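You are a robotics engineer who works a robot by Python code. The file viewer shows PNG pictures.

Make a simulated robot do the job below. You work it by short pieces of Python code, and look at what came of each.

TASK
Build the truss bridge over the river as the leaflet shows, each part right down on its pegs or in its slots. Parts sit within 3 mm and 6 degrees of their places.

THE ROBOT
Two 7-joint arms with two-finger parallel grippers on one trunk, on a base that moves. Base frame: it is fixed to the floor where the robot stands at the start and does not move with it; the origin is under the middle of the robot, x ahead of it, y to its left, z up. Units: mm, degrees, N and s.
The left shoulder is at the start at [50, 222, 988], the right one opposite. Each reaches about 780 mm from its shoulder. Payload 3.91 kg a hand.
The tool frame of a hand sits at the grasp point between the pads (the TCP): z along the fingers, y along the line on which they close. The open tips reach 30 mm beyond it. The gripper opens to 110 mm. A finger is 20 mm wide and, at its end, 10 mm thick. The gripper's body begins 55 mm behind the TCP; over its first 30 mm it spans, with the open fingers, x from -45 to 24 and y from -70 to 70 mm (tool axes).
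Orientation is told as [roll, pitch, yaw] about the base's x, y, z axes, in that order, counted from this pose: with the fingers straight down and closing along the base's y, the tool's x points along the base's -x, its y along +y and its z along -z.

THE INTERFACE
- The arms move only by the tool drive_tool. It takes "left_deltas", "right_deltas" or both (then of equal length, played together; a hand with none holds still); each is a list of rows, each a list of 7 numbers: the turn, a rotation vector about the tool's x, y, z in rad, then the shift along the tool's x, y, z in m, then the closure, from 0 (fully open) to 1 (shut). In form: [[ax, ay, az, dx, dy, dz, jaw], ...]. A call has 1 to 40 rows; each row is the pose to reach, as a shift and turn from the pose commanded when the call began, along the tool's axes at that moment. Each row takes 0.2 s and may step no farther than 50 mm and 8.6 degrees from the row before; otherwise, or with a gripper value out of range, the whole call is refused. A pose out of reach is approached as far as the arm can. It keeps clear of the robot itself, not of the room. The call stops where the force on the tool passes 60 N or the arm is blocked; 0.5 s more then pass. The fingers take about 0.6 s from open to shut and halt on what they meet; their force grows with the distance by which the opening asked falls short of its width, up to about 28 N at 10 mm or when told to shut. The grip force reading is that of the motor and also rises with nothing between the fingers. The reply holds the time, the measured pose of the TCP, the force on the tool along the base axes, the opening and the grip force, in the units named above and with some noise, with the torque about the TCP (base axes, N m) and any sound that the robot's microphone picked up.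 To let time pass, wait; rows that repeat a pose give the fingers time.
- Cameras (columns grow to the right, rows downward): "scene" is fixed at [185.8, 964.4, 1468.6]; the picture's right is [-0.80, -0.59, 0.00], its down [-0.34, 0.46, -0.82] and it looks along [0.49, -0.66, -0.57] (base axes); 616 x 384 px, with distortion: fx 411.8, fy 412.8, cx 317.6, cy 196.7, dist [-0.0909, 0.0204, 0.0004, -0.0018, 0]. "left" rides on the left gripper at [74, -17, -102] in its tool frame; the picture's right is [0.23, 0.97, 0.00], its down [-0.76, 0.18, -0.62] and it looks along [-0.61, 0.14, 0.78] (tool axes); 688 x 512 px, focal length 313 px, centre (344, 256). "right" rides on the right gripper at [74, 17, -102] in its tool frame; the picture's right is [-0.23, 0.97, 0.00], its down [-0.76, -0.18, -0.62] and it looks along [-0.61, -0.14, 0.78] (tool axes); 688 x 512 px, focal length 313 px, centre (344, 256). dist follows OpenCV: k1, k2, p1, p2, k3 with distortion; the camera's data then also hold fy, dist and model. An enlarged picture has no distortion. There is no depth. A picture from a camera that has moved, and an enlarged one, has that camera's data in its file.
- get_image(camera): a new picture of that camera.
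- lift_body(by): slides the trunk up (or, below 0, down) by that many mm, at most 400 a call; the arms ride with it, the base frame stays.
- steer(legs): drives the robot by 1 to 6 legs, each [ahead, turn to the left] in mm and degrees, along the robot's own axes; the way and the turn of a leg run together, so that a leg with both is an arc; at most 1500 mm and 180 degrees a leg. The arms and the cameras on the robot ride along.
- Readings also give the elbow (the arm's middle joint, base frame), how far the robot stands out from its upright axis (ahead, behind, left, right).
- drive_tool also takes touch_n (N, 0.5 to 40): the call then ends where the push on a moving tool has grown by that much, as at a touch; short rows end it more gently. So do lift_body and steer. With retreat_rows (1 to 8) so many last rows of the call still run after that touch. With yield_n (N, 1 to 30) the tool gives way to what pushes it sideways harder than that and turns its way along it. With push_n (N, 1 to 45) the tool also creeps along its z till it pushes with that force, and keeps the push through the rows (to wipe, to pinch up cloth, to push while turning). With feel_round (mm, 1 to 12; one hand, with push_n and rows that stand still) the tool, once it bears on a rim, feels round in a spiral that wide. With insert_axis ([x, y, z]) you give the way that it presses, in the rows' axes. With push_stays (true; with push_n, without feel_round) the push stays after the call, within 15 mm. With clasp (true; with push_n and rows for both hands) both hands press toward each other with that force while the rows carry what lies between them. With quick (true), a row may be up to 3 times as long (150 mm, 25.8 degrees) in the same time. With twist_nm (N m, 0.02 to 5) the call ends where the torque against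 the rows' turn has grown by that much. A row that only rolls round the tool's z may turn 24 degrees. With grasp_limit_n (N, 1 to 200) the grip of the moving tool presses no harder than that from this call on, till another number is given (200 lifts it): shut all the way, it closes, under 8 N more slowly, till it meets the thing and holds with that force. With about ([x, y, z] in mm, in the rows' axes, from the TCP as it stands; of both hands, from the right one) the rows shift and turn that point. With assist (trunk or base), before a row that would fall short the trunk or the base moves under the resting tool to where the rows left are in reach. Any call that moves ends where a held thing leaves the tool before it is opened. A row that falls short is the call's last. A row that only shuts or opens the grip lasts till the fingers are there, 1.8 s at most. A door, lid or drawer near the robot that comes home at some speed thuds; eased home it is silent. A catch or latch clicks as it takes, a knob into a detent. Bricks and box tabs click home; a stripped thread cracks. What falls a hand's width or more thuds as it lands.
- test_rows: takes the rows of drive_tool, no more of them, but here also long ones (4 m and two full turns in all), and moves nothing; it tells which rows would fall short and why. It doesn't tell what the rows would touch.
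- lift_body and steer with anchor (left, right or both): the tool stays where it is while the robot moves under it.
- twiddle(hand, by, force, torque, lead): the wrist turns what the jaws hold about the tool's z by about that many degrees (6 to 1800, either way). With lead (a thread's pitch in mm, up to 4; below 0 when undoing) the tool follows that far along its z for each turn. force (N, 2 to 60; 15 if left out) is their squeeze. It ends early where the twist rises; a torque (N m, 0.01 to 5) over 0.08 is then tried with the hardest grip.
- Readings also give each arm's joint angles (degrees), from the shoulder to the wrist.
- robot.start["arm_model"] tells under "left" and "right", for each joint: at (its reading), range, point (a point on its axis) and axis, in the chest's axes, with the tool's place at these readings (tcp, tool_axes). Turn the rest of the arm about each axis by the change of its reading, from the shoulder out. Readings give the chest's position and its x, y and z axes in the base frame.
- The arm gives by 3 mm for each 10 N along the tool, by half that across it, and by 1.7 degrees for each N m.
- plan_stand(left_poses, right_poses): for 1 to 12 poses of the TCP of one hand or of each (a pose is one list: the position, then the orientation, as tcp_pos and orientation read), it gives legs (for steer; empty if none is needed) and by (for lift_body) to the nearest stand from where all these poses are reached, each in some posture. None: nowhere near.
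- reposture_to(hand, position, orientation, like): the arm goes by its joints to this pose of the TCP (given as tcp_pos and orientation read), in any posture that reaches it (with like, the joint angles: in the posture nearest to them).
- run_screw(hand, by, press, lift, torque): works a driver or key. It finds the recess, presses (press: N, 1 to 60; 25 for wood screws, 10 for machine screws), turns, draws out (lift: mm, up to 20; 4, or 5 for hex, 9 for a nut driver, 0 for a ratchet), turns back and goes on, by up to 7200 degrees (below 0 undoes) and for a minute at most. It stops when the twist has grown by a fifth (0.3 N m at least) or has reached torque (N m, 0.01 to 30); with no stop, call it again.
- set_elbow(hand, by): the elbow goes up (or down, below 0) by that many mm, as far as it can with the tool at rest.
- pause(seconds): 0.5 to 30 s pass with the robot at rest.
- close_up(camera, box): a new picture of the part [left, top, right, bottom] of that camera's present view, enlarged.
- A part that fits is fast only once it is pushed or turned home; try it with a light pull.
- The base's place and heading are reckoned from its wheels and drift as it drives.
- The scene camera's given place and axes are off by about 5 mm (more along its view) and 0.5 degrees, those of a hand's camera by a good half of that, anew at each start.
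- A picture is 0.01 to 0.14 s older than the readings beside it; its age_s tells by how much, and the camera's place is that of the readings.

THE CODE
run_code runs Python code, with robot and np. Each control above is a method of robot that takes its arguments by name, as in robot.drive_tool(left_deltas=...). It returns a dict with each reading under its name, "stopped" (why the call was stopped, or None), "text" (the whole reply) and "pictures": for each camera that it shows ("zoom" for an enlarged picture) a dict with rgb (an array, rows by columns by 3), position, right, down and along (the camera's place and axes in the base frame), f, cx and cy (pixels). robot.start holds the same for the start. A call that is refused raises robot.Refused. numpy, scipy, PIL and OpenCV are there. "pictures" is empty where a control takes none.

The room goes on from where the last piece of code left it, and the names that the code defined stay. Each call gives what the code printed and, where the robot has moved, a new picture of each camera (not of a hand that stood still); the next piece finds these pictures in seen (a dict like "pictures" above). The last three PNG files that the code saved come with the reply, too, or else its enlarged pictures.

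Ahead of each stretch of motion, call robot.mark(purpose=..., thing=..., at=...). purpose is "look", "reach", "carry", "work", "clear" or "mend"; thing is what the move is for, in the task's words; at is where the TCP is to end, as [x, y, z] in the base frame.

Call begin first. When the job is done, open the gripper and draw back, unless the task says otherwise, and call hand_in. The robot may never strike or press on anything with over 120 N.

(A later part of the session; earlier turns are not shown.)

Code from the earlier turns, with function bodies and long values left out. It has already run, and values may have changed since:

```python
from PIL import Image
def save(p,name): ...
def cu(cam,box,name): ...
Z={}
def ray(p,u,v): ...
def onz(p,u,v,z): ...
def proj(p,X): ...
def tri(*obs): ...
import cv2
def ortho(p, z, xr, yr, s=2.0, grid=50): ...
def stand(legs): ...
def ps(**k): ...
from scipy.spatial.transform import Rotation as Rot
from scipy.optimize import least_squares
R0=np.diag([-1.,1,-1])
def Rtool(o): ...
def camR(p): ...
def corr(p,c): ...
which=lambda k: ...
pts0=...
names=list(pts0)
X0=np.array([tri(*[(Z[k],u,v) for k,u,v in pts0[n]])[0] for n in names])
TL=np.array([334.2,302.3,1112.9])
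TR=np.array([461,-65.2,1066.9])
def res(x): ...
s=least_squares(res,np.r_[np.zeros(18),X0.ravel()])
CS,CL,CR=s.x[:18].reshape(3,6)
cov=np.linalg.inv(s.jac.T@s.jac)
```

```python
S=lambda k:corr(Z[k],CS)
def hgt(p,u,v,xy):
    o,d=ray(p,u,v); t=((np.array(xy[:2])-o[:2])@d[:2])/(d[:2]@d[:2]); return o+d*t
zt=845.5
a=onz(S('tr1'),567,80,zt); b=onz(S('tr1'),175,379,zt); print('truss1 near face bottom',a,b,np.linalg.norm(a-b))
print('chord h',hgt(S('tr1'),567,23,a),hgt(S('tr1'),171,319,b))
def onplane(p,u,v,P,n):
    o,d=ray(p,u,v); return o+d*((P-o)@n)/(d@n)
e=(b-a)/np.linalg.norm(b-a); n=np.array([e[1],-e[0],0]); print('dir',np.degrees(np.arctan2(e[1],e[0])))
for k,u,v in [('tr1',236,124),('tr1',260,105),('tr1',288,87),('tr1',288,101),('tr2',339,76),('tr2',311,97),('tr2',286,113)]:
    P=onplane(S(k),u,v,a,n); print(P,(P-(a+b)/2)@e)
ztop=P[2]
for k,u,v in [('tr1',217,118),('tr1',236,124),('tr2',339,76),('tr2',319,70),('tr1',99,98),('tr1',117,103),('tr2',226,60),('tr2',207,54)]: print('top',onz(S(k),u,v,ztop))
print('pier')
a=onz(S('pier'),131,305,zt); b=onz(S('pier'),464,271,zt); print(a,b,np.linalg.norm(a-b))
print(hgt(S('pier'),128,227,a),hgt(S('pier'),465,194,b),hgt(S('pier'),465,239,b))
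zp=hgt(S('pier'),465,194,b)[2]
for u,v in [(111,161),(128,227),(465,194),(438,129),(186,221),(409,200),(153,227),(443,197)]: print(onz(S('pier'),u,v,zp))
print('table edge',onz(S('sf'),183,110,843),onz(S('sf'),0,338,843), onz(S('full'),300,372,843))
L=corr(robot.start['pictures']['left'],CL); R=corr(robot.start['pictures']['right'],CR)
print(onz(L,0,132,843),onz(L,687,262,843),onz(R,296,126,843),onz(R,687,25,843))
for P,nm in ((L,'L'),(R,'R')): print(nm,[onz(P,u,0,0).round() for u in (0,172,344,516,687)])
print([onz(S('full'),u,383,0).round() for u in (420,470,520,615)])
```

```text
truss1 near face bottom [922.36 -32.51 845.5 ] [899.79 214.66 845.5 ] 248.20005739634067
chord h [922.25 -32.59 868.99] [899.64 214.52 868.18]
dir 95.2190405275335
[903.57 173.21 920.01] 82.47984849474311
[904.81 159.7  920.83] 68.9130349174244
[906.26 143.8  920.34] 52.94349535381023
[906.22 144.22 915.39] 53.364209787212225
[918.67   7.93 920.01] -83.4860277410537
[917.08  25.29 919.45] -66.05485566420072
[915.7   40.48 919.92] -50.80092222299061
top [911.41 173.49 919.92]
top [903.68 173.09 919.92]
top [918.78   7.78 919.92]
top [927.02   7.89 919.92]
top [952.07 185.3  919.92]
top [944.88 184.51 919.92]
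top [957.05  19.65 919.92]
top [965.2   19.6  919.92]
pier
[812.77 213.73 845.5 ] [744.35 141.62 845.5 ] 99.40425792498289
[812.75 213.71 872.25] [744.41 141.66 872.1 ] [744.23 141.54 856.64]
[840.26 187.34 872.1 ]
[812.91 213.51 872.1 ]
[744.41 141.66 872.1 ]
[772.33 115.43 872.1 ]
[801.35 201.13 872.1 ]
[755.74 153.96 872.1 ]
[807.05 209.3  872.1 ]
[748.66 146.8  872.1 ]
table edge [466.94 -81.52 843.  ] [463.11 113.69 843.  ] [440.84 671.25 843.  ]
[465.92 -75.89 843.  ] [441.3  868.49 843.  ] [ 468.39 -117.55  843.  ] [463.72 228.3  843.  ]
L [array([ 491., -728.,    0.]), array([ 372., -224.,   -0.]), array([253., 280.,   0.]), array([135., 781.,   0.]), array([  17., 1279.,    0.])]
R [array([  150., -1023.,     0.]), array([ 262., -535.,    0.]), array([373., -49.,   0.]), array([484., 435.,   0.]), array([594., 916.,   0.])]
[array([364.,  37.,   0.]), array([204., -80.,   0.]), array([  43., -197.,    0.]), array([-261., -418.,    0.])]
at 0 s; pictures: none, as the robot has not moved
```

```python
for y in (-300,-200,-100,0,100,200,700,900):
  for x in (860,900,930,960,990):
    print(x,y,'L',ps(left_poses=[[x,y,1050,0,0,0]]),'R',ps(right_poses=[[x,y,1050,0,0,0]]))
```

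```text
860 -300 L (array([ 374.98, -450.06,    0.  ]), 100.0) R (array([ 599.76, -450.32,    0.  ]), 100.0)
900 -300 L (array([ 450., -450.,    0.]), 100.0) R (array([ 599.76, -450.32,    0.  ]), 100.0)
930 -300 L (array([ 450., -450.,    0.]), 100.0) R (array([ 599.76, -450.32,    0.  ]), 200.0)
960 -300 L (array([ 525.04, -450.01,    0.  ]), 0.0) R (array([ 674.88, -450.09,    0.  ]), 100.0)
990 -300 L (array([ 525.04, -450.01,    0.  ]), 100.0) R (array([ 674.88, -450.09,    0.  ]), 200.0)
860 -200 L (array([ 374.98, -450.06,    0.  ]), 100.0) R (array([ 225.16, -299.88,   60.  ]), 200.0)
900 -200 L (array([ 450., -450.,    0.]), 0.0) R (array([ 300.24, -374.76,   60.  ]), 200.0)
930 -200 L (array([ 450., -450.,    0.]), 100.0) R (array([ 599.76, -450.32,   30.  ]), 200.0)
960 -200 L (array([ 525.04, -450.01,    0.  ]), 0.0) R (array([ 599.76, -450.32,   30.  ]), 200.0)
990 -200 L (array([ 525.04, -450.01,    0.  ]), 100.0) R (array([ 674.88, -450.09,   30.  ]), 100.0)
860 -100 L (array([ 450., -450.,    0.]), 0.0) R (array([150.,   0.,  60.]), 200.0)
900 -100 L (array([ 450., -450.,    0.]), 100.0) R (array([ 300.24, -374.76,   90.  ]), 100.0)
930 -100 L (array([ 525.04, -450.01,    0.  ]), 0.0) R (array([ 300.24, -374.76,   90.  ]), 200.0)
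960 -100 L (array([ 525.04, -450.01,    0.  ]), 100.0) R (array([ 599.76, -450.32,   60.  ]), 100.0)
990 -100 L (array([ 525.04, -450.01,    0.  ]), 100.0) R (array([ 599.76, -450.32,   60.  ]), 200.0)
860 0 L (array([ 450., -450.,    0.]), 100.0) R (array([149.95,  75.09,  60.  ]), 200.0)
900 0 L (array([ 525.04, -450.01,    0.  ]), 0.0) R (array([149.95,  75.09,  60.  ]), 200.0)
930 0 L (array([ 525.04, -450.01,    0.  ]), 100.0) R (array([ 525.04, -450.01,   90.  ]), 100.0)
960 0 L (array([ 599.76, -450.32,    0.  ]), 0.0) R (array([ 525.04, -450.01,   90.  ]), 200.0)
990 0 L (array([ 599.76, -450.32,    0.  ]), 100.0) R (array([ 599.76, -450.32,   90.  ]), 100.0)
860 100 L (array([ 525.04, -450.01,    0.  ]), 100.0) R (array([149.98, 149.98,  60.  ]), 200.0)
900 100 L (array([ 525.04, -450.01,    0.  ]), 200.0) R (array([149.98, 149.98,  60.  ]), 200.0)
930 100 L (array([ 599.76, -450.32,    0.  ]), 100.0) R (array([ 674.88, -450.09,   90.  ]), 200.0)
960 100 L (array([ 599.76, -450.32,    0.  ]), 200.0) R (array([ 674.88, -450.09,   90.  ]), 200.0)
990 100 L (array([ 674.88, -450.09,    0.  ]), 100.0) R (array([ 749.68, -450.45,   90.  ]), 200.0)
860 200 L (array([ 674.88, -450.09,    0.  ]), 100.0) R (array([150.03, 224.96,  60.  ]), 200.0)
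900 200 L (array([ 674.88, -450.09,    0.  ]), 200.0) R (array([150.03, 224.96,  60.  ]), 200.0)
930 200 L (array([ 749.68, -450.45,    0.  ]), 100.0) R (None, None)
960 200 L (array([ 749.68, -450.45,    0.  ]), 200.0) R (None, None)
990 200 L (array([ 749.68, -450.45,    0.  ]), 200.0) R (None, None)
860 700 L (array([149.63, 600.13, -60.  ]), 200.0) R (array([149.88, 750.07,  60.  ]), 200.0)
900 700 L (array([149.63, 600.13, -60.  ]), 200.0) R (array([149.88, 750.07,  60.  ]), 200.0)
930 700 L (None, None) R (None, None)
960 700 L (None, None) R (None, None)
990 700 L (None, None) R (None, None)
860 900 L (array([149.88, 750.07, -60.  ]), 200.0) R (array([149.93, 824.99,  90.  ]), 200.0)
900 900 L (array([149.88, 750.07, -60.  ]), 200.0) R (array([149.93, 824.99,  90.  ]), 200.0)
930 900 L (None, None) R (None, None)
960 900 L (None, None) R (None, None)
990 900 L (None, None) R (None, None)
at 0 s; pictures: scene
```

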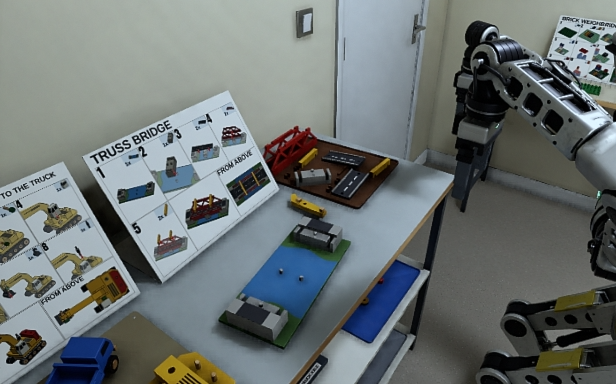

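```python
from scipy.spatial.transform import Slerp
from scipy.ndimage import gaussian_filter1d
def state(n=1):
    P=[];Q=[];F=[];W=[]
    for i in range(n):
        r=robot.get_image(camera='right')
        P.append(r['right_tcp_pos']);Q.append(Rtool(r['right_orientation']));F.append(r['right_wrist_force']);W.append(r['right_width'])
    return dict(p=np.mean(P,0),R=Rot.from_matrix(np.array(Q)).mean().as_matrix(),F=np.mean(F,0),w=np.mean(W),r=r)
def rpy(R): return Rot.from_matrix(R@R0).as_euler('xyz',degrees=True)
def jaw(w): return float(np.clip(1-w/110,0,1))
def row(p0,Ra,p,R,j):
    return list(map(float,np.r_[Rot.from_matrix(Ra.T@R).as_rotvec(),Ra.T@(np.array(p)-p0)/1000,j]))
def path(W,vmax=42,wmax=7.8,rnd=18,ramp=2.5):
    # W: rows of x,y,z,roll,pitch,yaw,opening ; returns samples, one a row, with rounded corners and eased ends
    W=np.array(W,float); d=np.diff(W,axis=0)
    T=np.maximum(np.maximum(np.linalg.norm(d[:,:3],axis=1)/vmax,np.linalg.norm(d[:,3:6],axis=1)/wmax),1e-3)
    t=np.r_[0,np.cumsum(T)]; tt=np.linspace(0,t[-1],2001)
    D=np.stack([np.interp(tt,t,W[:,i]) for i in range(7)],1)
    if len(W)>2 and rnd>0:
        sg=rnd/vmax/t[-1]*2000; m=min(int(4*sg)+2,1999)
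        E=np.r_[2*D[0]-D[m:0:-1],D,2*D[-1]-D[-2:-m-2:-1]]
        D=gaussian_filter1d(E,sg,axis=0,mode='nearest')[m:-m]
    n=int(np.ceil(t[-1]+ramp)); u=np.linspace(0,n,n*50+1)
    v=np.clip(np.minimum(u,n-u)/ramp,0,1); s=np.r_[0,np.cumsum((v[1:]+v[:-1])/2)]; s=s/s[-1]*t[-1]
    O=np.stack([np.interp(s[50::50],tt,D[:,i]) for i in range(7)],1); O[-1]=W[-1]
    return O
st=state(); print(st['r'].keys()); print(st['r']['text'])
h=72; c=np.array([172,125,130.]); Rh=Rot.from_euler('z',-h,degrees=True).as_matrix()
seq=[(600,450,1080,-10),(700,300,1020,-70),(792,164,880,-133.5),(599,499,890,-169.5),(690,130,880,-82),(586,566,915,-80),(955,102,930,-85),(955,102,1010,-85),(975,102,930,-85)]
rows=[row(st['p'],st['R'],Rh@(np.array(q[:3])-c),Rtool([0,0,q[3]-h]),0) for q in seq]
print(robot.test_rows(right_deltas=rows)['text'])
```

```text
Traceback (most recent call last):
  File "code18", line 28, in <module>
    st=state(); print(st['r'].keys()); print(st['r']['text'])
  File "code18", line 8, in state
    P.append(r['right_tcp_pos']);Q.append(Rtool(r['right_orientation']));F.append(r['right_wrist_force']);W.append(r['right_width'])
             ~^^^^^^^^^^^^^^^^^
KeyError: 'right_tcp_pos'
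at 0 s; pictures: none, as the robot has not moved
```

```python
r=robot.get_image(camera='right'); print(r.keys(), r['text'], {k:v for k,v in r['pictures']['right'].items() if k!='rgb'})
for i in range(4):
    p=robot.get_image(camera='right')['pictures']['right']; print(p['position'],p['along']*100,p['right']*100)
last=robot.start
def state(r=None):
    r=r or last
    return dict(p=np.array(r['right_tcp_pos'],float),o=np.array(r['right_orientation'],float),R=Rtool(r['right_orientation']),F=np.array(r['right_wrist_force']),w=r['right_width'])
st=state()
h=72; c=np.array([172,125,130.]); Rh=Rot.from_euler('z',-h,degrees=True).as_matrix()
seq=[(600,450,1080,-10),(700,300,1020,-70),(792,164,880,-133.5),(599,499,890,-169.5),(690,130,880,-82),(586,566,915,-80),(955,102,930,-85),(955,102,1010,-85),(975,102,930,-85)]
rows=[row(st['p'],st['R'],Rh@(np.array(q[:3])-c),Rtool([0,0,q[3]-h]),0) for q in seq]
r=robot.test_rows(right_deltas=rows); print(r.keys()); print(r['text'])
```

```text
dict_keys(['stopped', 'text', 'taken', 'pictures']) taken {'position': array([ 386.6,  -47.5, 1169.4]), 'right': array([ 0.23,  0.97, -0.  ]), 'down': array([ 0.76, -0.18,  0.62]), 'along': array([ 0.61, -0.14, -0.78]), 'f': 313.0, 'cx': 344.0, 'cy': 256.0, 'age_s': 0.022}
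[ 386.6  -47.5 1169.4] [ 60.85 -14.13 -78.09] [22.61 97.41 -0.01]
[ 386.6  -47.5 1169.4] [ 60.85 -14.13 -78.09] [22.61 97.41 -0.01]
[ 386.6  -47.5 1169.4] [ 60.85 -14.13 -78.09] [22.61 97.41 -0.01]
[ 386.6  -47.5 1169.4] [ 60.85 -14.13 -78.09] [22.61 97.41 -0.01]
dict_keys(['stopped', 'text', 'right hand would fall short', 'pictures'])
right hand would fall short: row 3, 4, 5 (row 3: joint 7 at its end (1 is at the shoulder); short by 115.0 mm and 156.0 degrees; another posture of the arm reaches the last pose; with assist the robot looks for a place from which the rows are in reach)
at 0 s; pictures: scene
```

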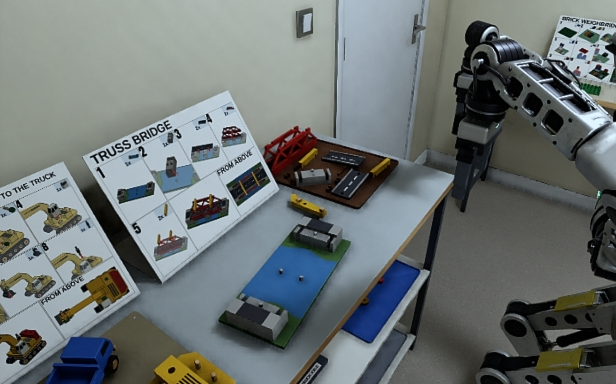

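```python
seq=[(600,450,1080,-10),(700,300,1020,-70),(792,164,880,-133.5),(599,499,890,-169.5),(690,130,880,-82),(586,566,915,-80),(785,40,880,-165),(611,432,915,-80),(915,90,930,-85),(636,506,950,-80),(955,102,930,-85),(562,492,950,-80),(666,-2,880,-91),(588,558,970,-169.5),(870,85,880,-81),(610,440,970,-169.5)]
def trow(q):
    rw=row(st['p'],st['R'],Rh@(np.array(q[:3])-c),st['R'],0); rw[2]=float(-np.radians(q[3]-h)); return rw
for sub in (seq[:8],seq[:2]+seq[8:12],seq[:2]+seq[12:]):
    print(robot.test_rows(right_deltas=[trow(q) for q in sub])['text'])
```

```text
every row is in reach
every row is in reach
every row is in reach
at 0 s; pictures: scene
```

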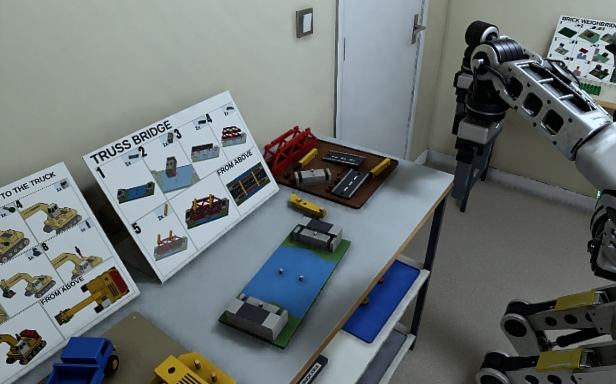

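```python
Z['deckA']=cu('scene',[318,163,382,203],'dA.png')
Z['deckB']=cu('scene',[312,140,376,180],'dB.png')
def show(r):
    global last
    last=r
    print('stopped:',r['stopped'],'| t',r['time'],'| p',r['right_tcp_pos'],'o',r['right_orientation'],'| F',r['right_wrist_force'],'T',r['right_torque'],'| w',r['right_width'],'g',r['right_grasp_force'],'| j',r['right_joint angles'],'el',r['right_elbow'])
    for k in r:
        if k not in robot.start and k not in ('pictures',): print('   ',k,r[k])
    return r
robot.mark(purpose='reach',thing='pier (stand beside the table, in reach of tray and river)',at=[372,541,1197])
show(robot.lift_body(by=130))
r=show(robot.steer(legs=[[220,72]])); print(r['text'])
```

```text
stopped: None | t 2.1 | p [462.3, -66.0, 1195.2] o [0.1, 0.0, -0.1] | F [-0.2, 0.2, -0.3] T [-0.03, -0.02, 0.04] | w 110.3 g 0.1 | j [117.8, 13.8, -80.4, 65.0, -70.5, 115.1, -122.0] el [309.2, -271.9, 1257.6]
stopped: None | t 5.8 | p [374.8, 537.1, 1196.7] o [0.0, 0.0, 71.5] | F [-0.5, -0.3, -0.9] T [-0.02, -0.01, 0.01] | w 110.3 g 0.2 | j [117.9, 13.6, -80.3, 64.7, -70.5, 115.2, -122.1] el [522.8, 323.8, 1256.1]
time: 5.8
left_tcp_pos: [-14.5, 532.0, 1242.6]
left_orientation: [0.0, 0.0, 71.6]
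left_wrist_force: [0.2, -0.3, 0.5]
left_torque: [0.0, 0.02, -0.03]
left_width: 109.9
left_grasp_force: 0.1
left_joint angles: [-5.7, 135.9, 35.6, 93.4, 139.7, -106.2, 28.5]
left_elbow: [-204.8, 339.3, 1339.2]
right_tcp_pos: [374.8, 537.1, 1196.7]
right_orientation: [0.0, 0.0, 71.5]
right_wrist_force: [-0.5, -0.3, -0.9]
right_torque: [-0.02, -0.01, 0.01]
right_width: 110.3
right_grasp_force: 0.2
right_joint angles: [117.9, 13.6, -80.3, 64.7, -70.5, 115.2, -122.1]
right_elbow: [522.8, 323.8, 1256.1]
trunk travel left (down, up): [-360.0, 123.0]
robot x, y, heading: [162.9, 121.8, 71.2]
stands out: [508.0, 293.0, 495.0, 341.0]
chest position: [165.5, 119.8, 1118.3]
chest axes: [[0.3183, 0.948, -0.0001], [-0.948, 0.3183, -0.0001], [-0.0001, 0.0001, 1.0]]
at 6 s; pictures: scene, right, left, dA.png, dB.png
```

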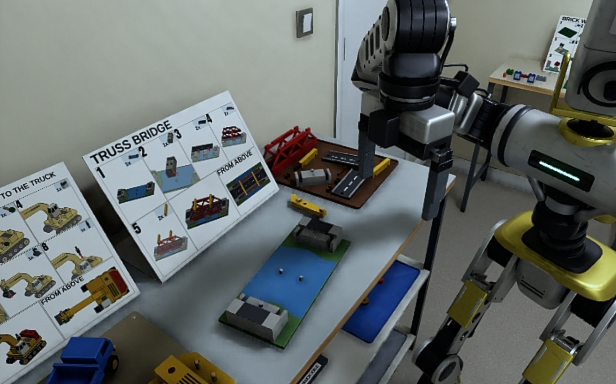

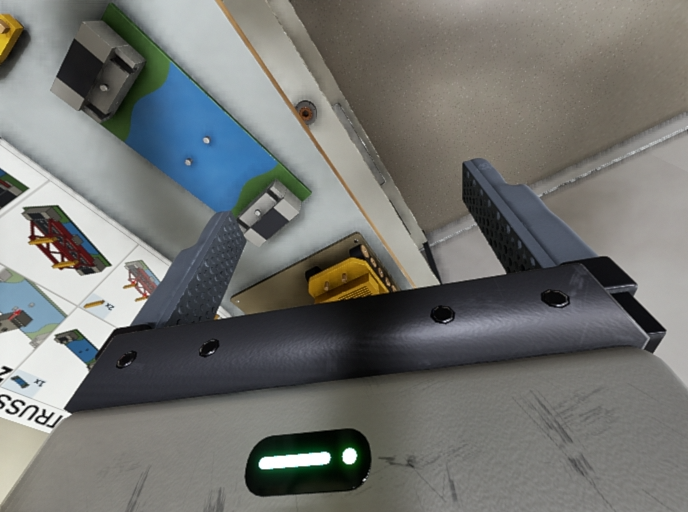

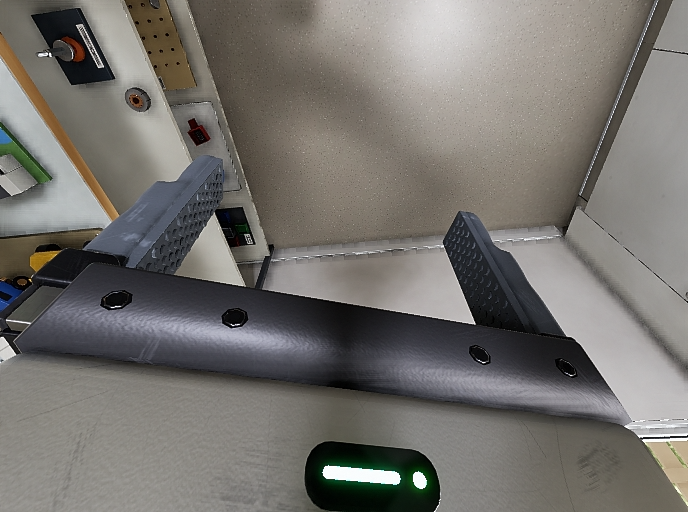

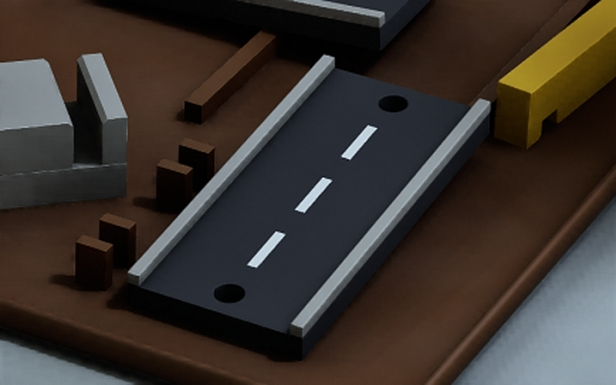

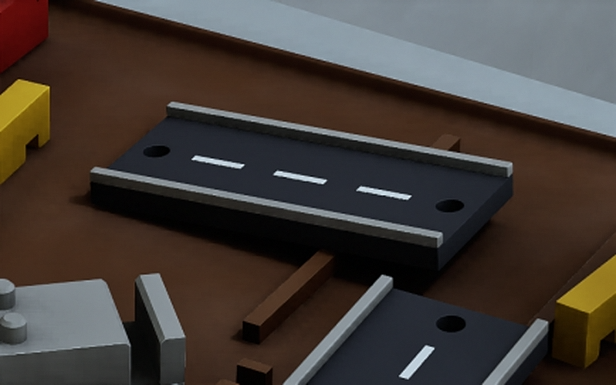

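```python
POSE={}
def zoomat(cam,key,u,v,half,name):
    W,H=(616,384) if cam=='scene' else (688,512)
    hv=half*H/W
    u=np.clip(u,half,W-half); v=np.clip(v,hv,H-hv)
    Z[key]=cu(cam,[int(round(u-half)),int(round(v-hv)),int(round(u+half)),int(round(v+hv))],name); POSE[key]=state(); return Z[key]
zoomat('right','Ra1',105,70,85,'a.png'); zoomat('right','Ra2',198,152,57,'b.png'); zoomat('right','Ra3',268,210,57,'c.png')
zoomat('scene','sRf',400,185,70,'x1.png');
for n in 'abc': Image.open(n+'.png').save(n+'.png')
```

```text
at 6 s; pictures: a.png, b.png, c.png
```

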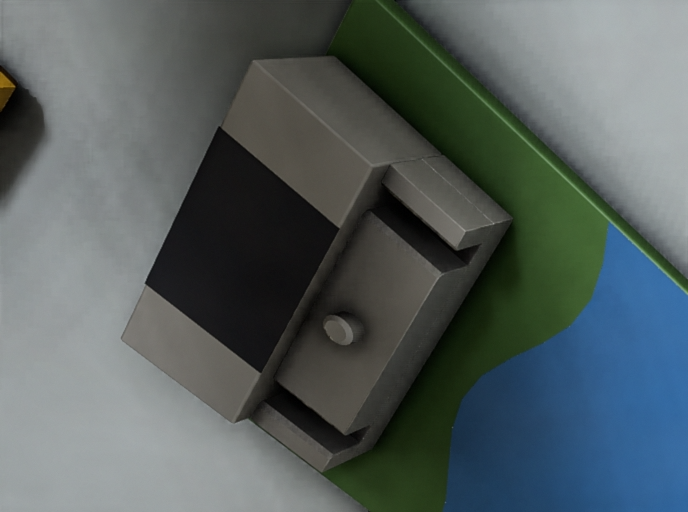

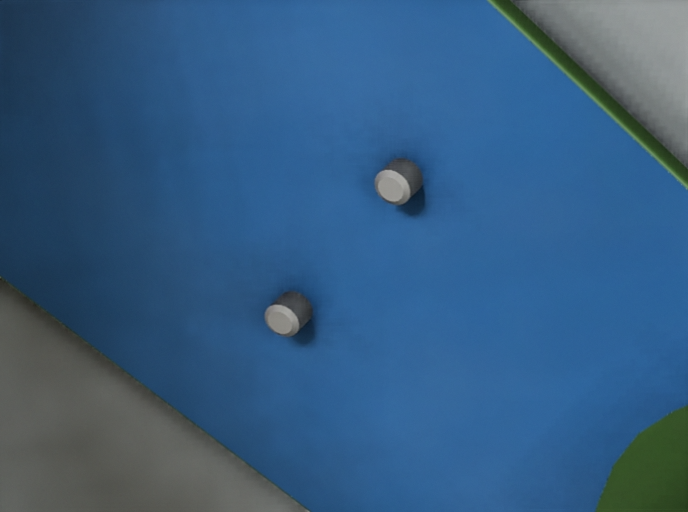

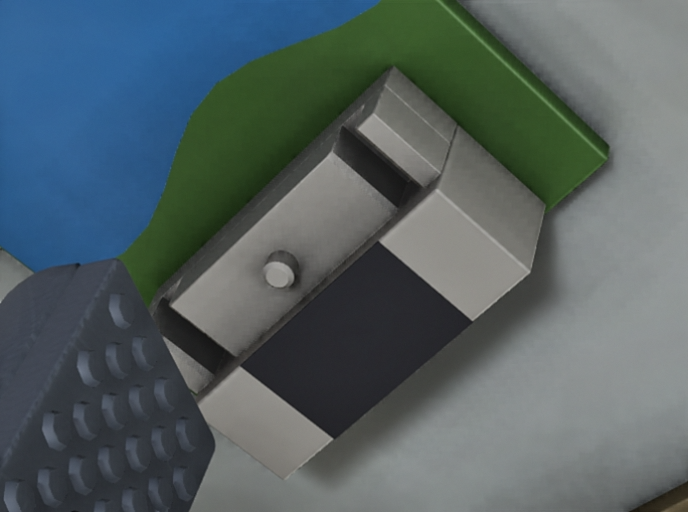

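View /workdir/runs/start0/x1.png

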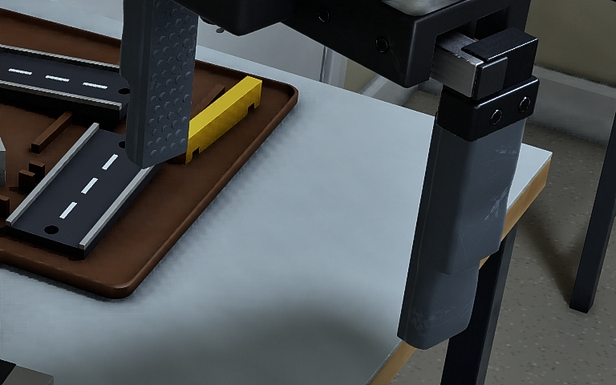

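```python
OBS={k:list(v) for k,v in pts0.items()}
def add(key,**kw):
    for n,(u,v) in kw.items():
        OBS[n]=[o for o in OBS.get(n,[]) if o[0]!=key]+[(key,u,v)]
add('Ra1',a1=(252,61),a2=(372,166),a4=(220,127),a5=(340,228),a6=(146,284),a7=(260,373),a8=(121,339),a9=(236,422),a3=(513,220),pegA=(338.5,330.5))
add('ab1',a6=(246,64),a7=(200,123),a8=(183,48),a9=(137,104),pegA=(270,171))
add('Ra2',pegN=(390.5,188),pegF=(281,321))
add('Ra3',c1=(529,270),c2=(438,188),c4=(473,321),c5=(380,240),c6=(333,439),c7=(241,366),c8=(286,479),c3=(393,66),pegC=(278.5,275))
add('ab2',c1=(393,251),c2=(442,178),c4=(333,227),c5=(385,155),c6=(185,165),c7=(239,96),c8=(131,143),c9=(186,76),pegC=(328.5,106))
START={'L0','L1','R0','R1','R2'}
FING=[('Rf1',TR,(-10,-55,-30),(349,138)),('Rf1',TR,(10,-55,-30),(460,352)),('Rf2',TR,(-10,55,-30),(189,149)),('Rf2',TR,(10,55,-30),(188,412)),
        ('Lf1',TL,(-10,-55,-30),(433,130)),('Lf1',TL,(10,-55,-30),(435,400)),('Lf2',TL,(-10,55,-30),(304,105)),('Lf2',TL,(10,55,-30),(189,324))]
LEVEL=[('pegN','pegF'),('bB','bC'),('bA','bD'),('bE','bF'),('pegA','pegC'),('a4','c4'),('a6','c6'),('a4','a6')]
def moved(p,o):
    q=dict(p); R=Rot.from_euler('z',o[3],degrees=True).as_matrix()
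    q['position']=R@p['position']+o[:3]
    for k in ('right','down','along'): q[k]=R@p[k]
    return q
def gid(k): return tuple(np.round(Z[k]['position'],1))
PAR=dict(S=CS,L=CL,R=CR,O=np.zeros(4),G={}); PT={}
def cam(k,P=None):
    P=P or PAR; p=Z[k] if isinstance(k,str) else k
    w=which(k) if isinstance(k,str) else 'R'
    c=P[w]+P['G'].get(tuple(np.round(p['position'],1)),0)
    q=corr(p,c)
    return moved(q,P['O']) if (w=='S' or (isinstance(k,str) and k in START)) else q
def BA(verbose=True):
    global PAR
    nm=[n for n in OBS if len({gid(o[0]) for o in OBS[n]})>1]
    keys=sorted({o[0] for n in nm for o in OBS[n]}); G=sorted({gid(k) for k in keys if which(k)=='R'})
    X0=np.array([tri(*[(cam(k),u,v) for k,u,v in OBS[n]])[0] for n in nm]); ng=22+6*len(G)
    def un(x): return dict(S=x[0:6],L=x[6:12],R=x[12:18],O=x[18:22],G={g:x[22+6*i:28+6*i] for i,g in enumerate(G)})
    by={k:([i for i,n in enumerate(nm) for o in OBS[n] if o[0]==k],np.array([o[1:] for n in nm for o in OBS[n] if o[0]==k],float)) for k in keys}
    def res(x):
        P=un(x); X=x[ng:].reshape(-1,3); r=[]
        for k in keys: r.append(((proj(cam(k,P),X[by[k][0]])-by[k][1])/1.2).ravel())
        for k,T,Q,uv in FING: r.append((proj(corr(Z[k],P[which(k)]),T+Q)-uv)/6)
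        for Q,uv in [((-10,65,-30),(257,249)),((10,65,-30),(168,221))]: r.append((proj(corr(Z['sf'],P['S']),TL+Q)-uv)/6)
        r.append(x[:22]/np.r_[[5]*3,[.5]*3,[2.5]*3,[.3]*3,[2.5]*3,[.3]*3,6,6,.7,1])
        r.append(x[22:ng]/np.tile([.3,.3,.3,.05,.05,.05],len(G)))
        r.append([(X[nm.index(a),2]-X[nm.index(b),2])/0.2 for a,b in LEVEL if a in nm and b in nm])
        return np.concatenate(r)
    x0=np.r_[PAR['S'],PAR['L'],PAR['R'],PAR['O'],np.zeros(6*len(G)),X0.ravel()]
    s=least_squares(res,x0,loss='soft_l1',f_scale=2); PAR=un(s.x); sd=np.sqrt(np.diag(np.linalg.inv(s.jac.T@s.jac)))
    print('cost',round(s.cost,1),'n',len(s.fun)-len(s.x),'S',PAR['S'],'R',PAR['R'],'sd',sd[12:18],'O',PAR['O'])
    for i,n in enumerate(nm):
        PT[n]=s.x[ng+3*i:ng+3*i+3]
        e=[(k,round(float(np.linalg.norm(proj(cam(k),PT[n])-(u,v))),1)) for k,u,v in OBS[n]]
        if verbose is True or (verbose and n in verbose) or max(q[1] for q in e)>3: print(n,PT[n],sd[ng+3*i:ng+3*i+3],[q for q in e if q[1]>2])
BA()
```

```text
cost 13.5 n 73 S [-0.86 -4.91  1.7   0.4   0.08  0.22] R [ 0.14  1.89  0.19  0.21 -0.3  -0.33] sd [0.68 0.59 0.56 0.2  0.23 0.1 ] O [-1.09  0.98 -0.26 -0.26]
pegN [575.91 493.23 861.5 ] [1.85 1.34 2.44] []
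pegF [622.37 501.67 861.49] [2.12 1.41 2.46] []
pc [558.12 329.37 851.55] [1.6 1.5 2.4] []
a1 [579.08 335.14 886.98] [1.67 1.5  2.19] []
a2 [573.42 365.62 886.46] [1.66 1.42 2.19] []
a3 [569.24 387.44 852.34] [1.69 1.4  2.41] []
a4 [600.05 338.9  887.37] [1.81 1.53 2.25] []
a5 [594.35 369.97 887.35] [1.78 1.44 2.22] []
bA [670.17 -56.38 862.23] [2.01 2.7  1.68] []
bB [658.64 -55.84 861.79] [1.97 2.66 1.66] []
bC [661.15  45.45 861.76] [1.81 2.5  1.64] []
bD [672.36  45.05 862.3 ] [1.85 2.54 1.66] []
bE [658.33 -55.6  842.67] [1.97 2.7  1.75] []
bF [660.87  45.22 842.68] [1.82 2.53 1.73] []
dh [694.45  69.   858.35] [1.89 2.61 1.66] []
yh [730.57 278.04 857.68] [2.17 2.81 1.75] []
y1 [668.24 270.65 857.39] [1.9  2.62 1.65] []
y2 [668.15 286.1  857.83] [1.93 2.64 1.67] []
a6 [654.75 348.89 887.36] [2.14 1.66 2.26] []
a7 [649.29 379.53 886.85] [2.2  1.6  2.42] []
a8 [676.4  352.42 886.06] [2.39 1.79 2.49] []
a9 [669.43 383.62 886.86] [2.35 1.66 2.47] []
pegA [619.49 384.84 885.96] [1.97 1.47 2.31] []
c1 [522.66 641.67 886.9 ] [1.8  1.68 2.3 ] []
c2 [527.99 611.67 887.02] [1.77 1.55 2.3 ] []
c4 [543.57 646.02 887.37] [1.88 1.72 2.25] []
c5 [549.02 615.38 887.15] [1.88 1.59 2.31] []
c6 [598.35 655.78 887.36] [2.2  1.83 2.27] []
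c7 [603.81 625.36 887.5 ] [2.19 1.71 2.37] []
c8 [618.56 659.6  887.13] [2.33 1.87 2.4 ] []
pegC [578.08 610.27 885.94] [2.01 1.61 2.31] []
at 6 s; pictures: none, as the robot has not moved
```

```python
CUR=dict(w=110.0,yaw=71.5)
def here():
    s=state(); o=s['o'].copy(); o[2]+=360*np.round((CUR['yaw']-o[2])/360); return np.r_[s['p'],o,CUR['w']]
def mkrows(O,h0):
    Ra=Rtool(h0[3:6]); rows=[]; prev=np.zeros(3)
    for q in O:
        rw=np.array(row(h0[:3],Ra,q[:3],Rtool(q[3:6]),jaw(q[6]))); a=np.linalg.norm(rw[:3])
        if a>1e-6:
            alt=rw[:3]*(a-2*np.pi)/a
            if np.linalg.norm(alt-prev)<np.linalg.norm(rw[:3]-prev): rw[:3]=alt
        prev=rw[:3].copy(); rows.append([float(v) for v in rw])
    return rows
def go(*wps,test=True,hold=0,h0=None,pk={},**kw):
    h0=here() if h0 is None else np.array(h0,float)
    W=[h0]+[np.array(w,float) if len(w)==7 else np.r_[w[:3],0,0,w[3],w[4]] for w in wps]
    O=path(W,**pk); rows=mkrows(O,h0); rows+= [rows[-1]]*hold
    if test:
        t=robot.test_rows(right_deltas=rows)['text']
        if 'every row' not in t: print('NOT MOVED',t); return None
    r=robot.drive_tool(right_deltas=rows,**kw); CUR['w']=W[-1][6]; CUR['yaw']=W[-1][5]; CUR['cmd']=W[-1]
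    print(len(rows),'rows',end=' '); return show(r)
zt=843.5
c4=[onz(cam('pier'),u,v,zt+26.7) for u,v in [(111,161),(128,227),(465,194),(438,129)]]; print(np.mean(c4,0),c4)
pc=np.mean(c4,0)
robot.mark(purpose='reach',thing='pier',at=[float(pc[0]),float(pc[1]),880])
go((pc[0]-25,pc[1]+25,985,-125,66),(pc[0],pc[1],935,-133.7,66))
```

```text
[791.58 161.64 870.2 ] [array([839.26, 184.5 , 870.2 ]), array([812.1 , 210.65, 870.2 ]), array([743.61, 138.82, 870.2 ]), array([771.36, 112.61, 870.2 ])]
30 rows stopped: None | t 12.2 | p [788.5, 160.8, 935.6] o [0.2, 0.0, -133.7] | F [0.6, 0.4, 0.3] T [0.03, -0.02, 0.0] | w 67.7 g 0.1 | j [108.9, 112.5, -100.1, 101.5, -95.8, 98.7, 14.3] el [632.6, -80.3, 1083.2]
    right joints allow a turn about the tool's z of [160.0, -180.0]
at 12 s; pictures: scene, right
```

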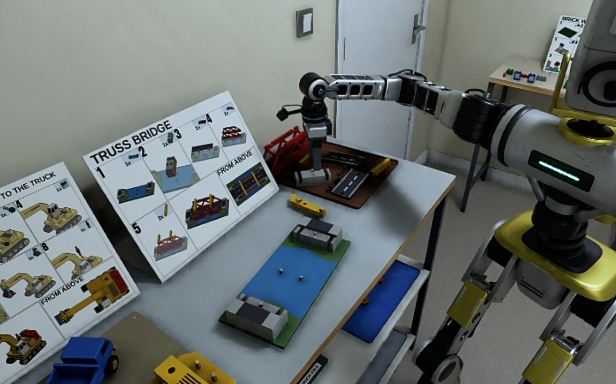

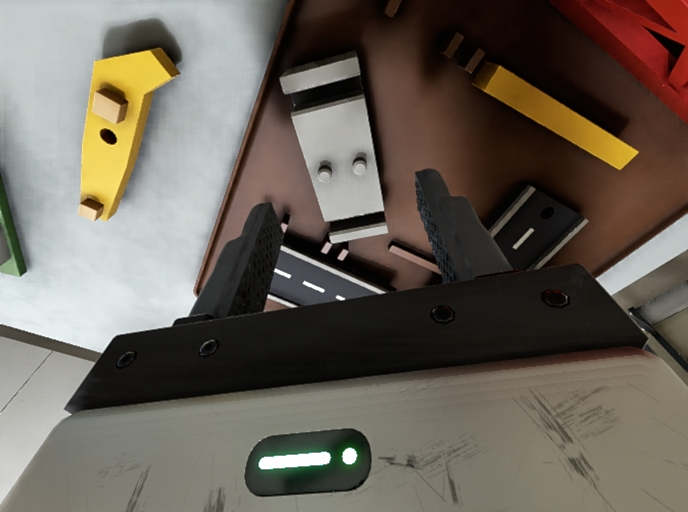

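```python
zoomat('right','Rb1',335,145,135,'a.png'); zoomat('right','Rb2',130,130,130,'b.png'); zoomat('right','Rb3',550,160,138,'c.png')
```

```text
at 12 s; pictures: a.png, b.png, c.png
```

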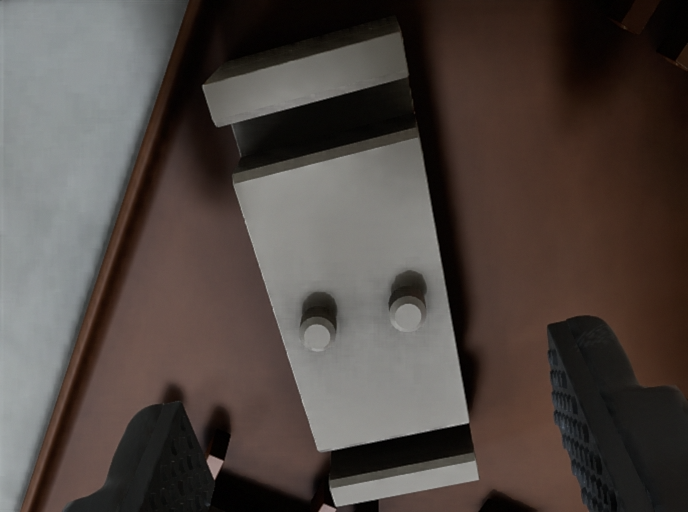

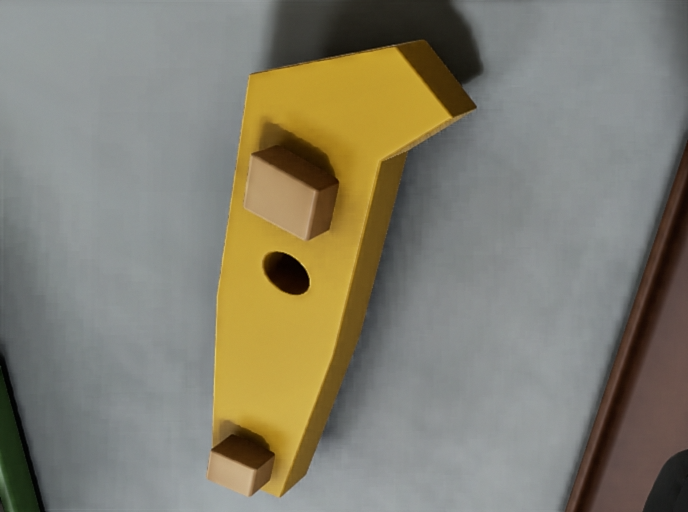

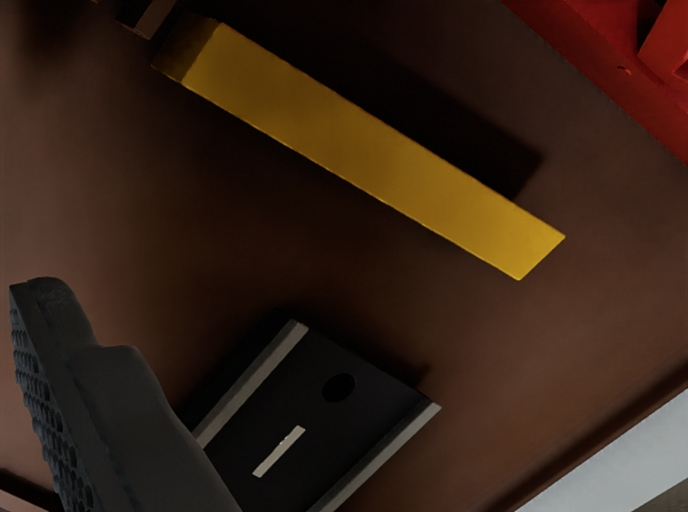

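```python
add('Rb1',p1=(202,85),p2=(401,31),p3=(335,505),p4=(478,479),pp1=(317,337),pp2=(408,317))
add('pier',p1=(128,227),p2=(111,161),p3=(465,194),p4=(438,129),pp1=(292,174.5),pp2=(280,140.5))
add('Rb2',yh=(286.5,273),y1=(281,497))
add('Rb3',eA=(220,23),eB=(180,82),eC=(565,237),eD=(520,280),eE=(151,66),dBf=(339,387.5))
add('tr1',eA=(401,243),eB=(430,249),eC=(541,118),eD=(569,124),eE=(431,301))
add('deckB',dBf=(156.5,151))
LEVEL+=[('p1','p3'),('p2','p4'),('p1','p2'),('pp1','pp2'),('eA','eC'),('eB','eD'),('eB','bB')]
BA(['p1','p2','p3','p4','pp1','pp2','pegN','pegF','eA','eB','eC','eD','eE','dBf','yh','bE','a3','dh'])
e=PT['p1']+PT['p2']-PT['p3']-PT['p4']; print(np.degrees(np.arctan2(e[1],e[0])),np.linalg.norm(e)/2,np.mean([PT[k] for k in('p1','p2','p3','p4')],0),(PT['pp1']+PT['pp2'])/2,np.linalg.norm(PT['pp1']-PT['pp2']))
print(state()['R'].T@(Z['Rb1']['position']-state()['p']))
```

```text
cost 17.7 n 96 S [-1.28 -5.21  0.9   0.36  0.07  0.14] R [-0.38  1.75  0.19  0.15 -0.1  -0.38] sd [0.39 0.45 0.53 0.13 0.09 0.08] O [-1.19  2.12 -0.48 -0.23]
pegN [576.1  494.6  860.26] [0.94 0.64 1.69] []
pegF [622.62 503.14 860.24] [1.12 0.63 1.69] []
a3 [569.51 388.65 851.19] [0.79 0.83 1.68] []
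bE [658.46 -53.19 842.66] [0.99 0.73 0.85] []
dh [694.37  71.59 858.37] [0.73 0.54 0.8 ] []
yh [730.08 281.17 857.92] [0.45 0.49 0.7 ] []
p1 [812.31 212.76 869.57] [0.43 0.47 0.72] []
p2 [839.67 186.69 869.6 ] [0.43 0.5  0.73] []
p3 [744.   140.88 869.55] [0.51 0.51 0.73] []
p4 [771.31 114.99 869.67] [0.5  0.56 0.74] []
pp1 [784.41 170.48 876.53] [0.46 0.49 0.74] []
pp2 [798.9  156.75 876.52] [0.45 0.51 0.75] []
eA [874.11 125.77 861.29] [0.5  0.67 0.99] []
eB [862.69 124.42 861.85] [0.48 0.61 0.81] []
eC [889.56  25.46 861.28] [0.63 1.08 1.  ] []
eD [878.25  24.19 861.84] [0.59 0.95 0.84] []
eE [862.7  123.94 841.99] [0.5  0.67 1.03] []
dBf [835.7   23.06 850.34] [0.58 1.01 1.03] []
46.414854780497336 99.11031032564328 [791.82 163.83 869.6 ] [791.65 163.61 876.53] 19.96671986743261
[  73.51   18.22 -101.84]
at 12 s; pictures: none, as the robot has not moved
```

```python
CT=np.array([74.3,17.4,-102.0]); RCT=R0.T@camR(Z['R1'])
def campose(p=None):
    p=p or robot.get_image(camera='right')['pictures']['right']
    R=camR(p)@RCT.T; return np.array(p['position'])-R@CT,R
def here():
    s=state(); p2,R2=campose(); o=rpy(Rot.from_matrix(np.array([s['R'],R2])).mean().as_matrix())
    o[2]+=360*np.round((CUR['yaw']-o[2])/360); return np.r_[(s['p']+p2)/2,o,CUR['w']]
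def go(*wps,test=True,hold=0,h0=None,pk={},then=None,**kw):
    h0=here() if h0 is None else np.array(h0,float)
    W=[h0]+[np.array(w,float) if len(w)==7 else np.r_[w[:3],0,0,w[3],w[4]] for w in wps]
    O=path(W,**pk); rows=mkrows(O,h0); rows+= [rows[-1]]*hold
    if then is not None: rows+=[rows[-1][:6]+[jaw(then)]]
    if test:
        t=robot.test_rows(right_deltas=rows)['text']
        if 'every row' not in t: print('NOT MOVED',t); return None
    r=robot.drive_tool(right_deltas=rows,**kw); CUR['w']=W[-1][6] if then is None else then; CUR['yaw']=W[-1][5]; CUR['cmd']=W[-1]
    print(len(rows),'rows',end=' '); show(r); p2,R2=campose(); print('    by camera',p2,rpy(R2)); return r
p2,R2=campose(); print(p2,rpy(R2))
robot.mark(purpose='reach',thing='pier',at=[791.8,163.7,879])
go((791.75,163.75,879,-133.6,66),hold=1,then=0,pk=dict(vmax=20))
```

```text
[788.84 159.85 935.18] [   0.3     0.18 -133.77]
8 rows stopped: None | t 14.6 | p [796.4, 165.1, 878.3] o [-0.2, -0.1, -133.7] | F [0.6, -0.2, -0.2] T [-0.01, 0.0, -0.01] | w 37.6 g 28.3 | j [107.5, 111.4, -109.7, 98.6, -96.5, 87.6, 13.4] el [631.6, -73.2, 1086.4]
    left_mean force [0.05, -0.16, -0.12]
    right_mean force [0.25, 0.27, 0.14]
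    right joints allow a turn about the tool's z of [160.0, -180.0]
    by camera [794.22 163.93 879.98] [  -0.2    -0.01 -133.7 ]
at 15 s; pictures: scene, right
```

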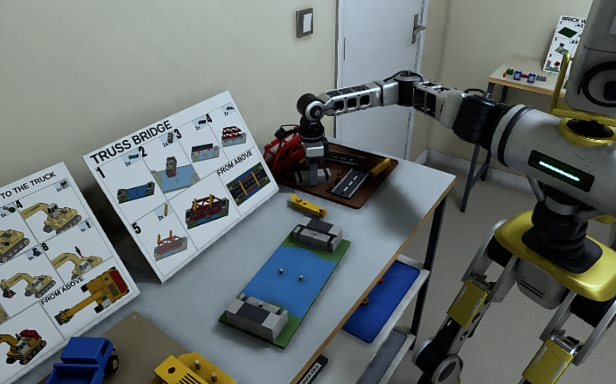

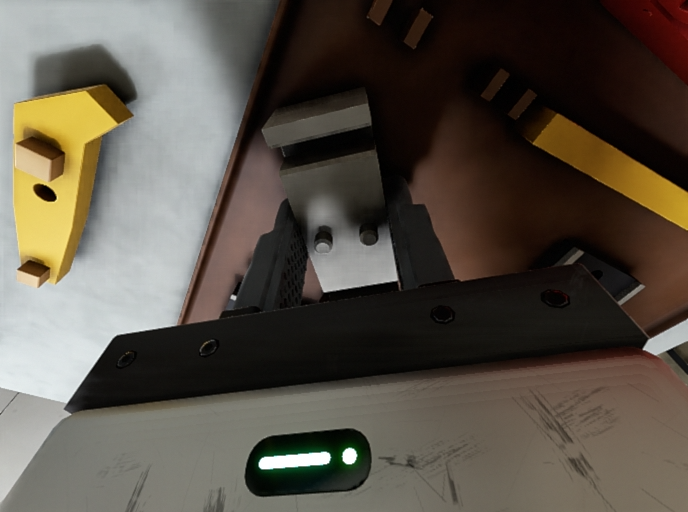

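```python
print(last['chest position'],last['chest axes'],last['robot x, y, heading'])
ims=[]
for i in range(6):
    r=robot.pause(seconds=0.5); last=r
    p=robot.close_up(camera='right',box=[0,80,200,229])['pictures']['zoom']; ims.append(p); p2,R2=campose(p)
    g=lambda q:cv2.cvtColor(q['rgb'],cv2.COLOR_RGB2GRAY).astype(np.float32)
    print(r['time'],r['right_tcp_pos'],r['right_orientation'],p2,rpy(R2),r['chest position'],np.round(cv2.phaseCorrelate(g(ims[0]),g(p))[0],2))
```

```text
[165.7, 119.8, 1118.1] [[0.318, 0.9481, 0.0], [-0.9481, 0.318, 0.0], [0.0, 0.0, 1.0]] [163.0, 121.9, 71.3]
15.1 [796.4, 165.1, 878.3] [-0.2, -0.2, -133.7] [794.21 163.94 879.98] [  -0.2    -0.01 -133.7 ] [165.7, 119.8, 1118.1] [-0. -0.]
15.6 [796.4, 165.1, 878.3] [-0.2, -0.1, -133.7] [794.21 163.94 879.98] [  -0.2    -0.01 -133.7 ] [165.7, 119.8, 1118.1] [-0.01 -0.02]
16.1 [796.4, 165.1, 878.3] [-0.2, -0.2, -133.7] [794.21 163.94 879.98] [  -0.2    -0.01 -133.7 ] [165.7, 119.8, 1118.1] [ 0.01 -0.01]
16.6 [796.4, 165.1, 878.3] [-0.2, -0.2, -133.7] [794.22 163.93 879.98] [  -0.2    -0.01 -133.7 ] [165.7, 119.8, 1118.1] [ 0.   -0.01]
17.2 [796.4, 165.1, 878.3] [-0.2, -0.1, -133.7] [794.22 163.93 879.98] [  -0.2    -0.01 -133.7 ] [165.7, 119.8, 1118.1] [ 0.   -0.02]
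17.7 [796.4, 165.1, 878.3] [-0.2, -0.2, -133.7] [794.22 163.93 879.98] [  -0.2    -0.01 -133.7 ] [165.7, 119.8, 1118.1] [-0.01 -0.04]
at 18 s; pictures: scene, 183_zoom.png, 185_zoom.png, 187_zoom.png
```

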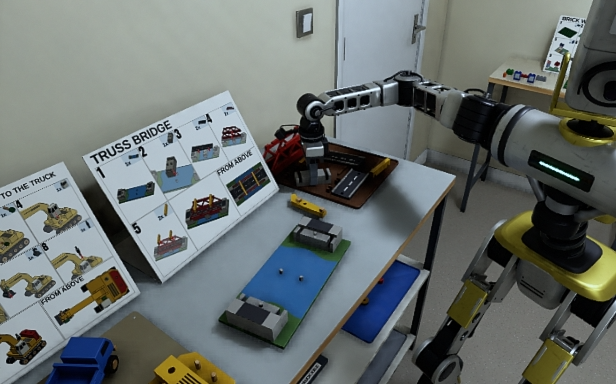

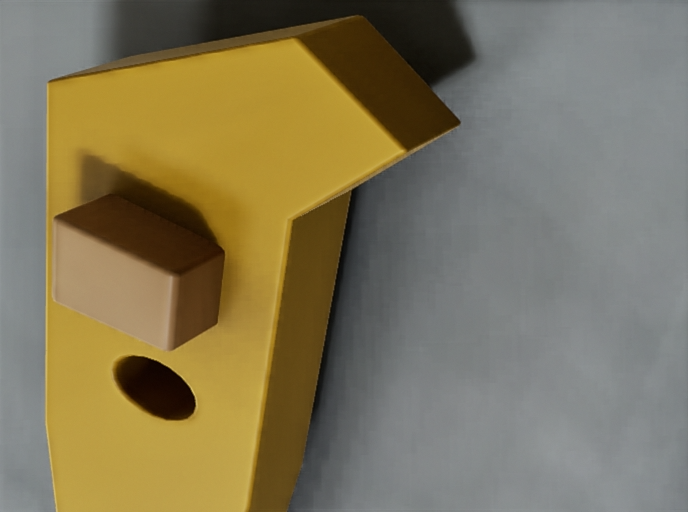

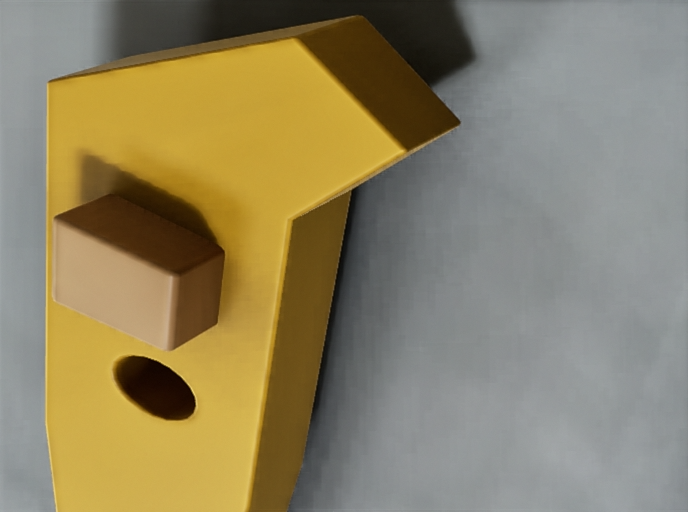

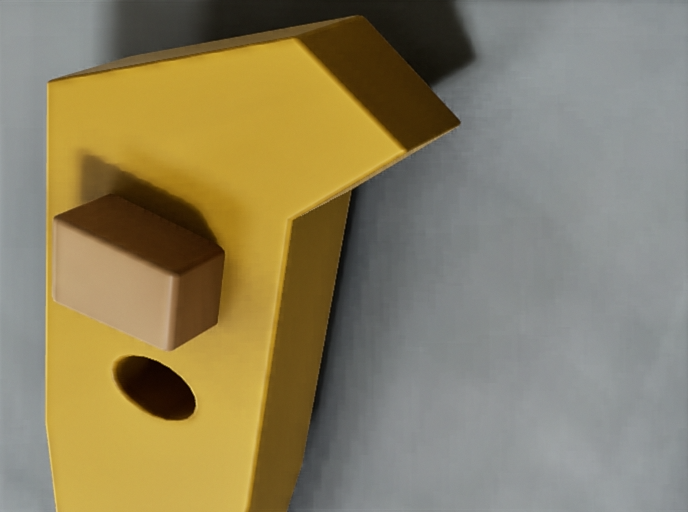

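```python
def T(p,R): M=np.eye(4); M[:3,:3]=R; M[:3,3]=p; return M
def Tq(q): return T(q[:3],Rtool(q[3:6]))
def qT(M): return np.r_[M[:3,3],rpy(M[:3,:3])]
H0=T(*campose(Z['Ra1'])); print(qT(H0))
H1=H0@np.linalg.inv(Tq([374.8,537.1,1196.7,0,0,71.5]))@Tq([pc[0],pc[1],935,0,0,-133.7]); print(qT(H1))
H2=H1@np.linalg.inv(Tq([788.67,160.32,935.39,.25,.09,-133.735]))@Tq([791.75,163.75,879,0,0,-133.6]); print(qT(H2))
zoomat('right','Rc1',330,180,135,'a.png'); zoomat('right','Rc2',140,185,140,'b.png'); zoomat('right','Rc3',548,200,140,'c.png')
for k,ns in (('Rc1',['p1','p2','pp1','pp2']),('Rc2',['yh','y1']),('Rc3',['eA','eB','eE','dBf'])):
    for n in ns: print(k,n,proj(cam(k),PT[n]))
```

```text
[ 373.87  536.45 1196.41    0.08    0.13   71.33]
[ 788.98  159.3   934.49   -0.02   -0.15 -133.87]
[ 791.71  162.74  878.08   -0.27   -0.24 -133.74]
Rc1 p1 [159.66 120.92]
Rc1 p2 [431.01  54.24]
Rc1 pp1 [317.64 424.56]
Rc1 pp2 [435.71 402.93]
Rc2 yh [109.12 270.73]
Rc2 y1 [135.78 496.5 ]
Rc3 eA [364.74  36.03]
Rc3 eB [304.88 108.19]
Rc3 eE [254.34  71.81]
Rc3 dBf [458.92 439.12]
at 18 s; pictures: a.png, b.png, c.png
```

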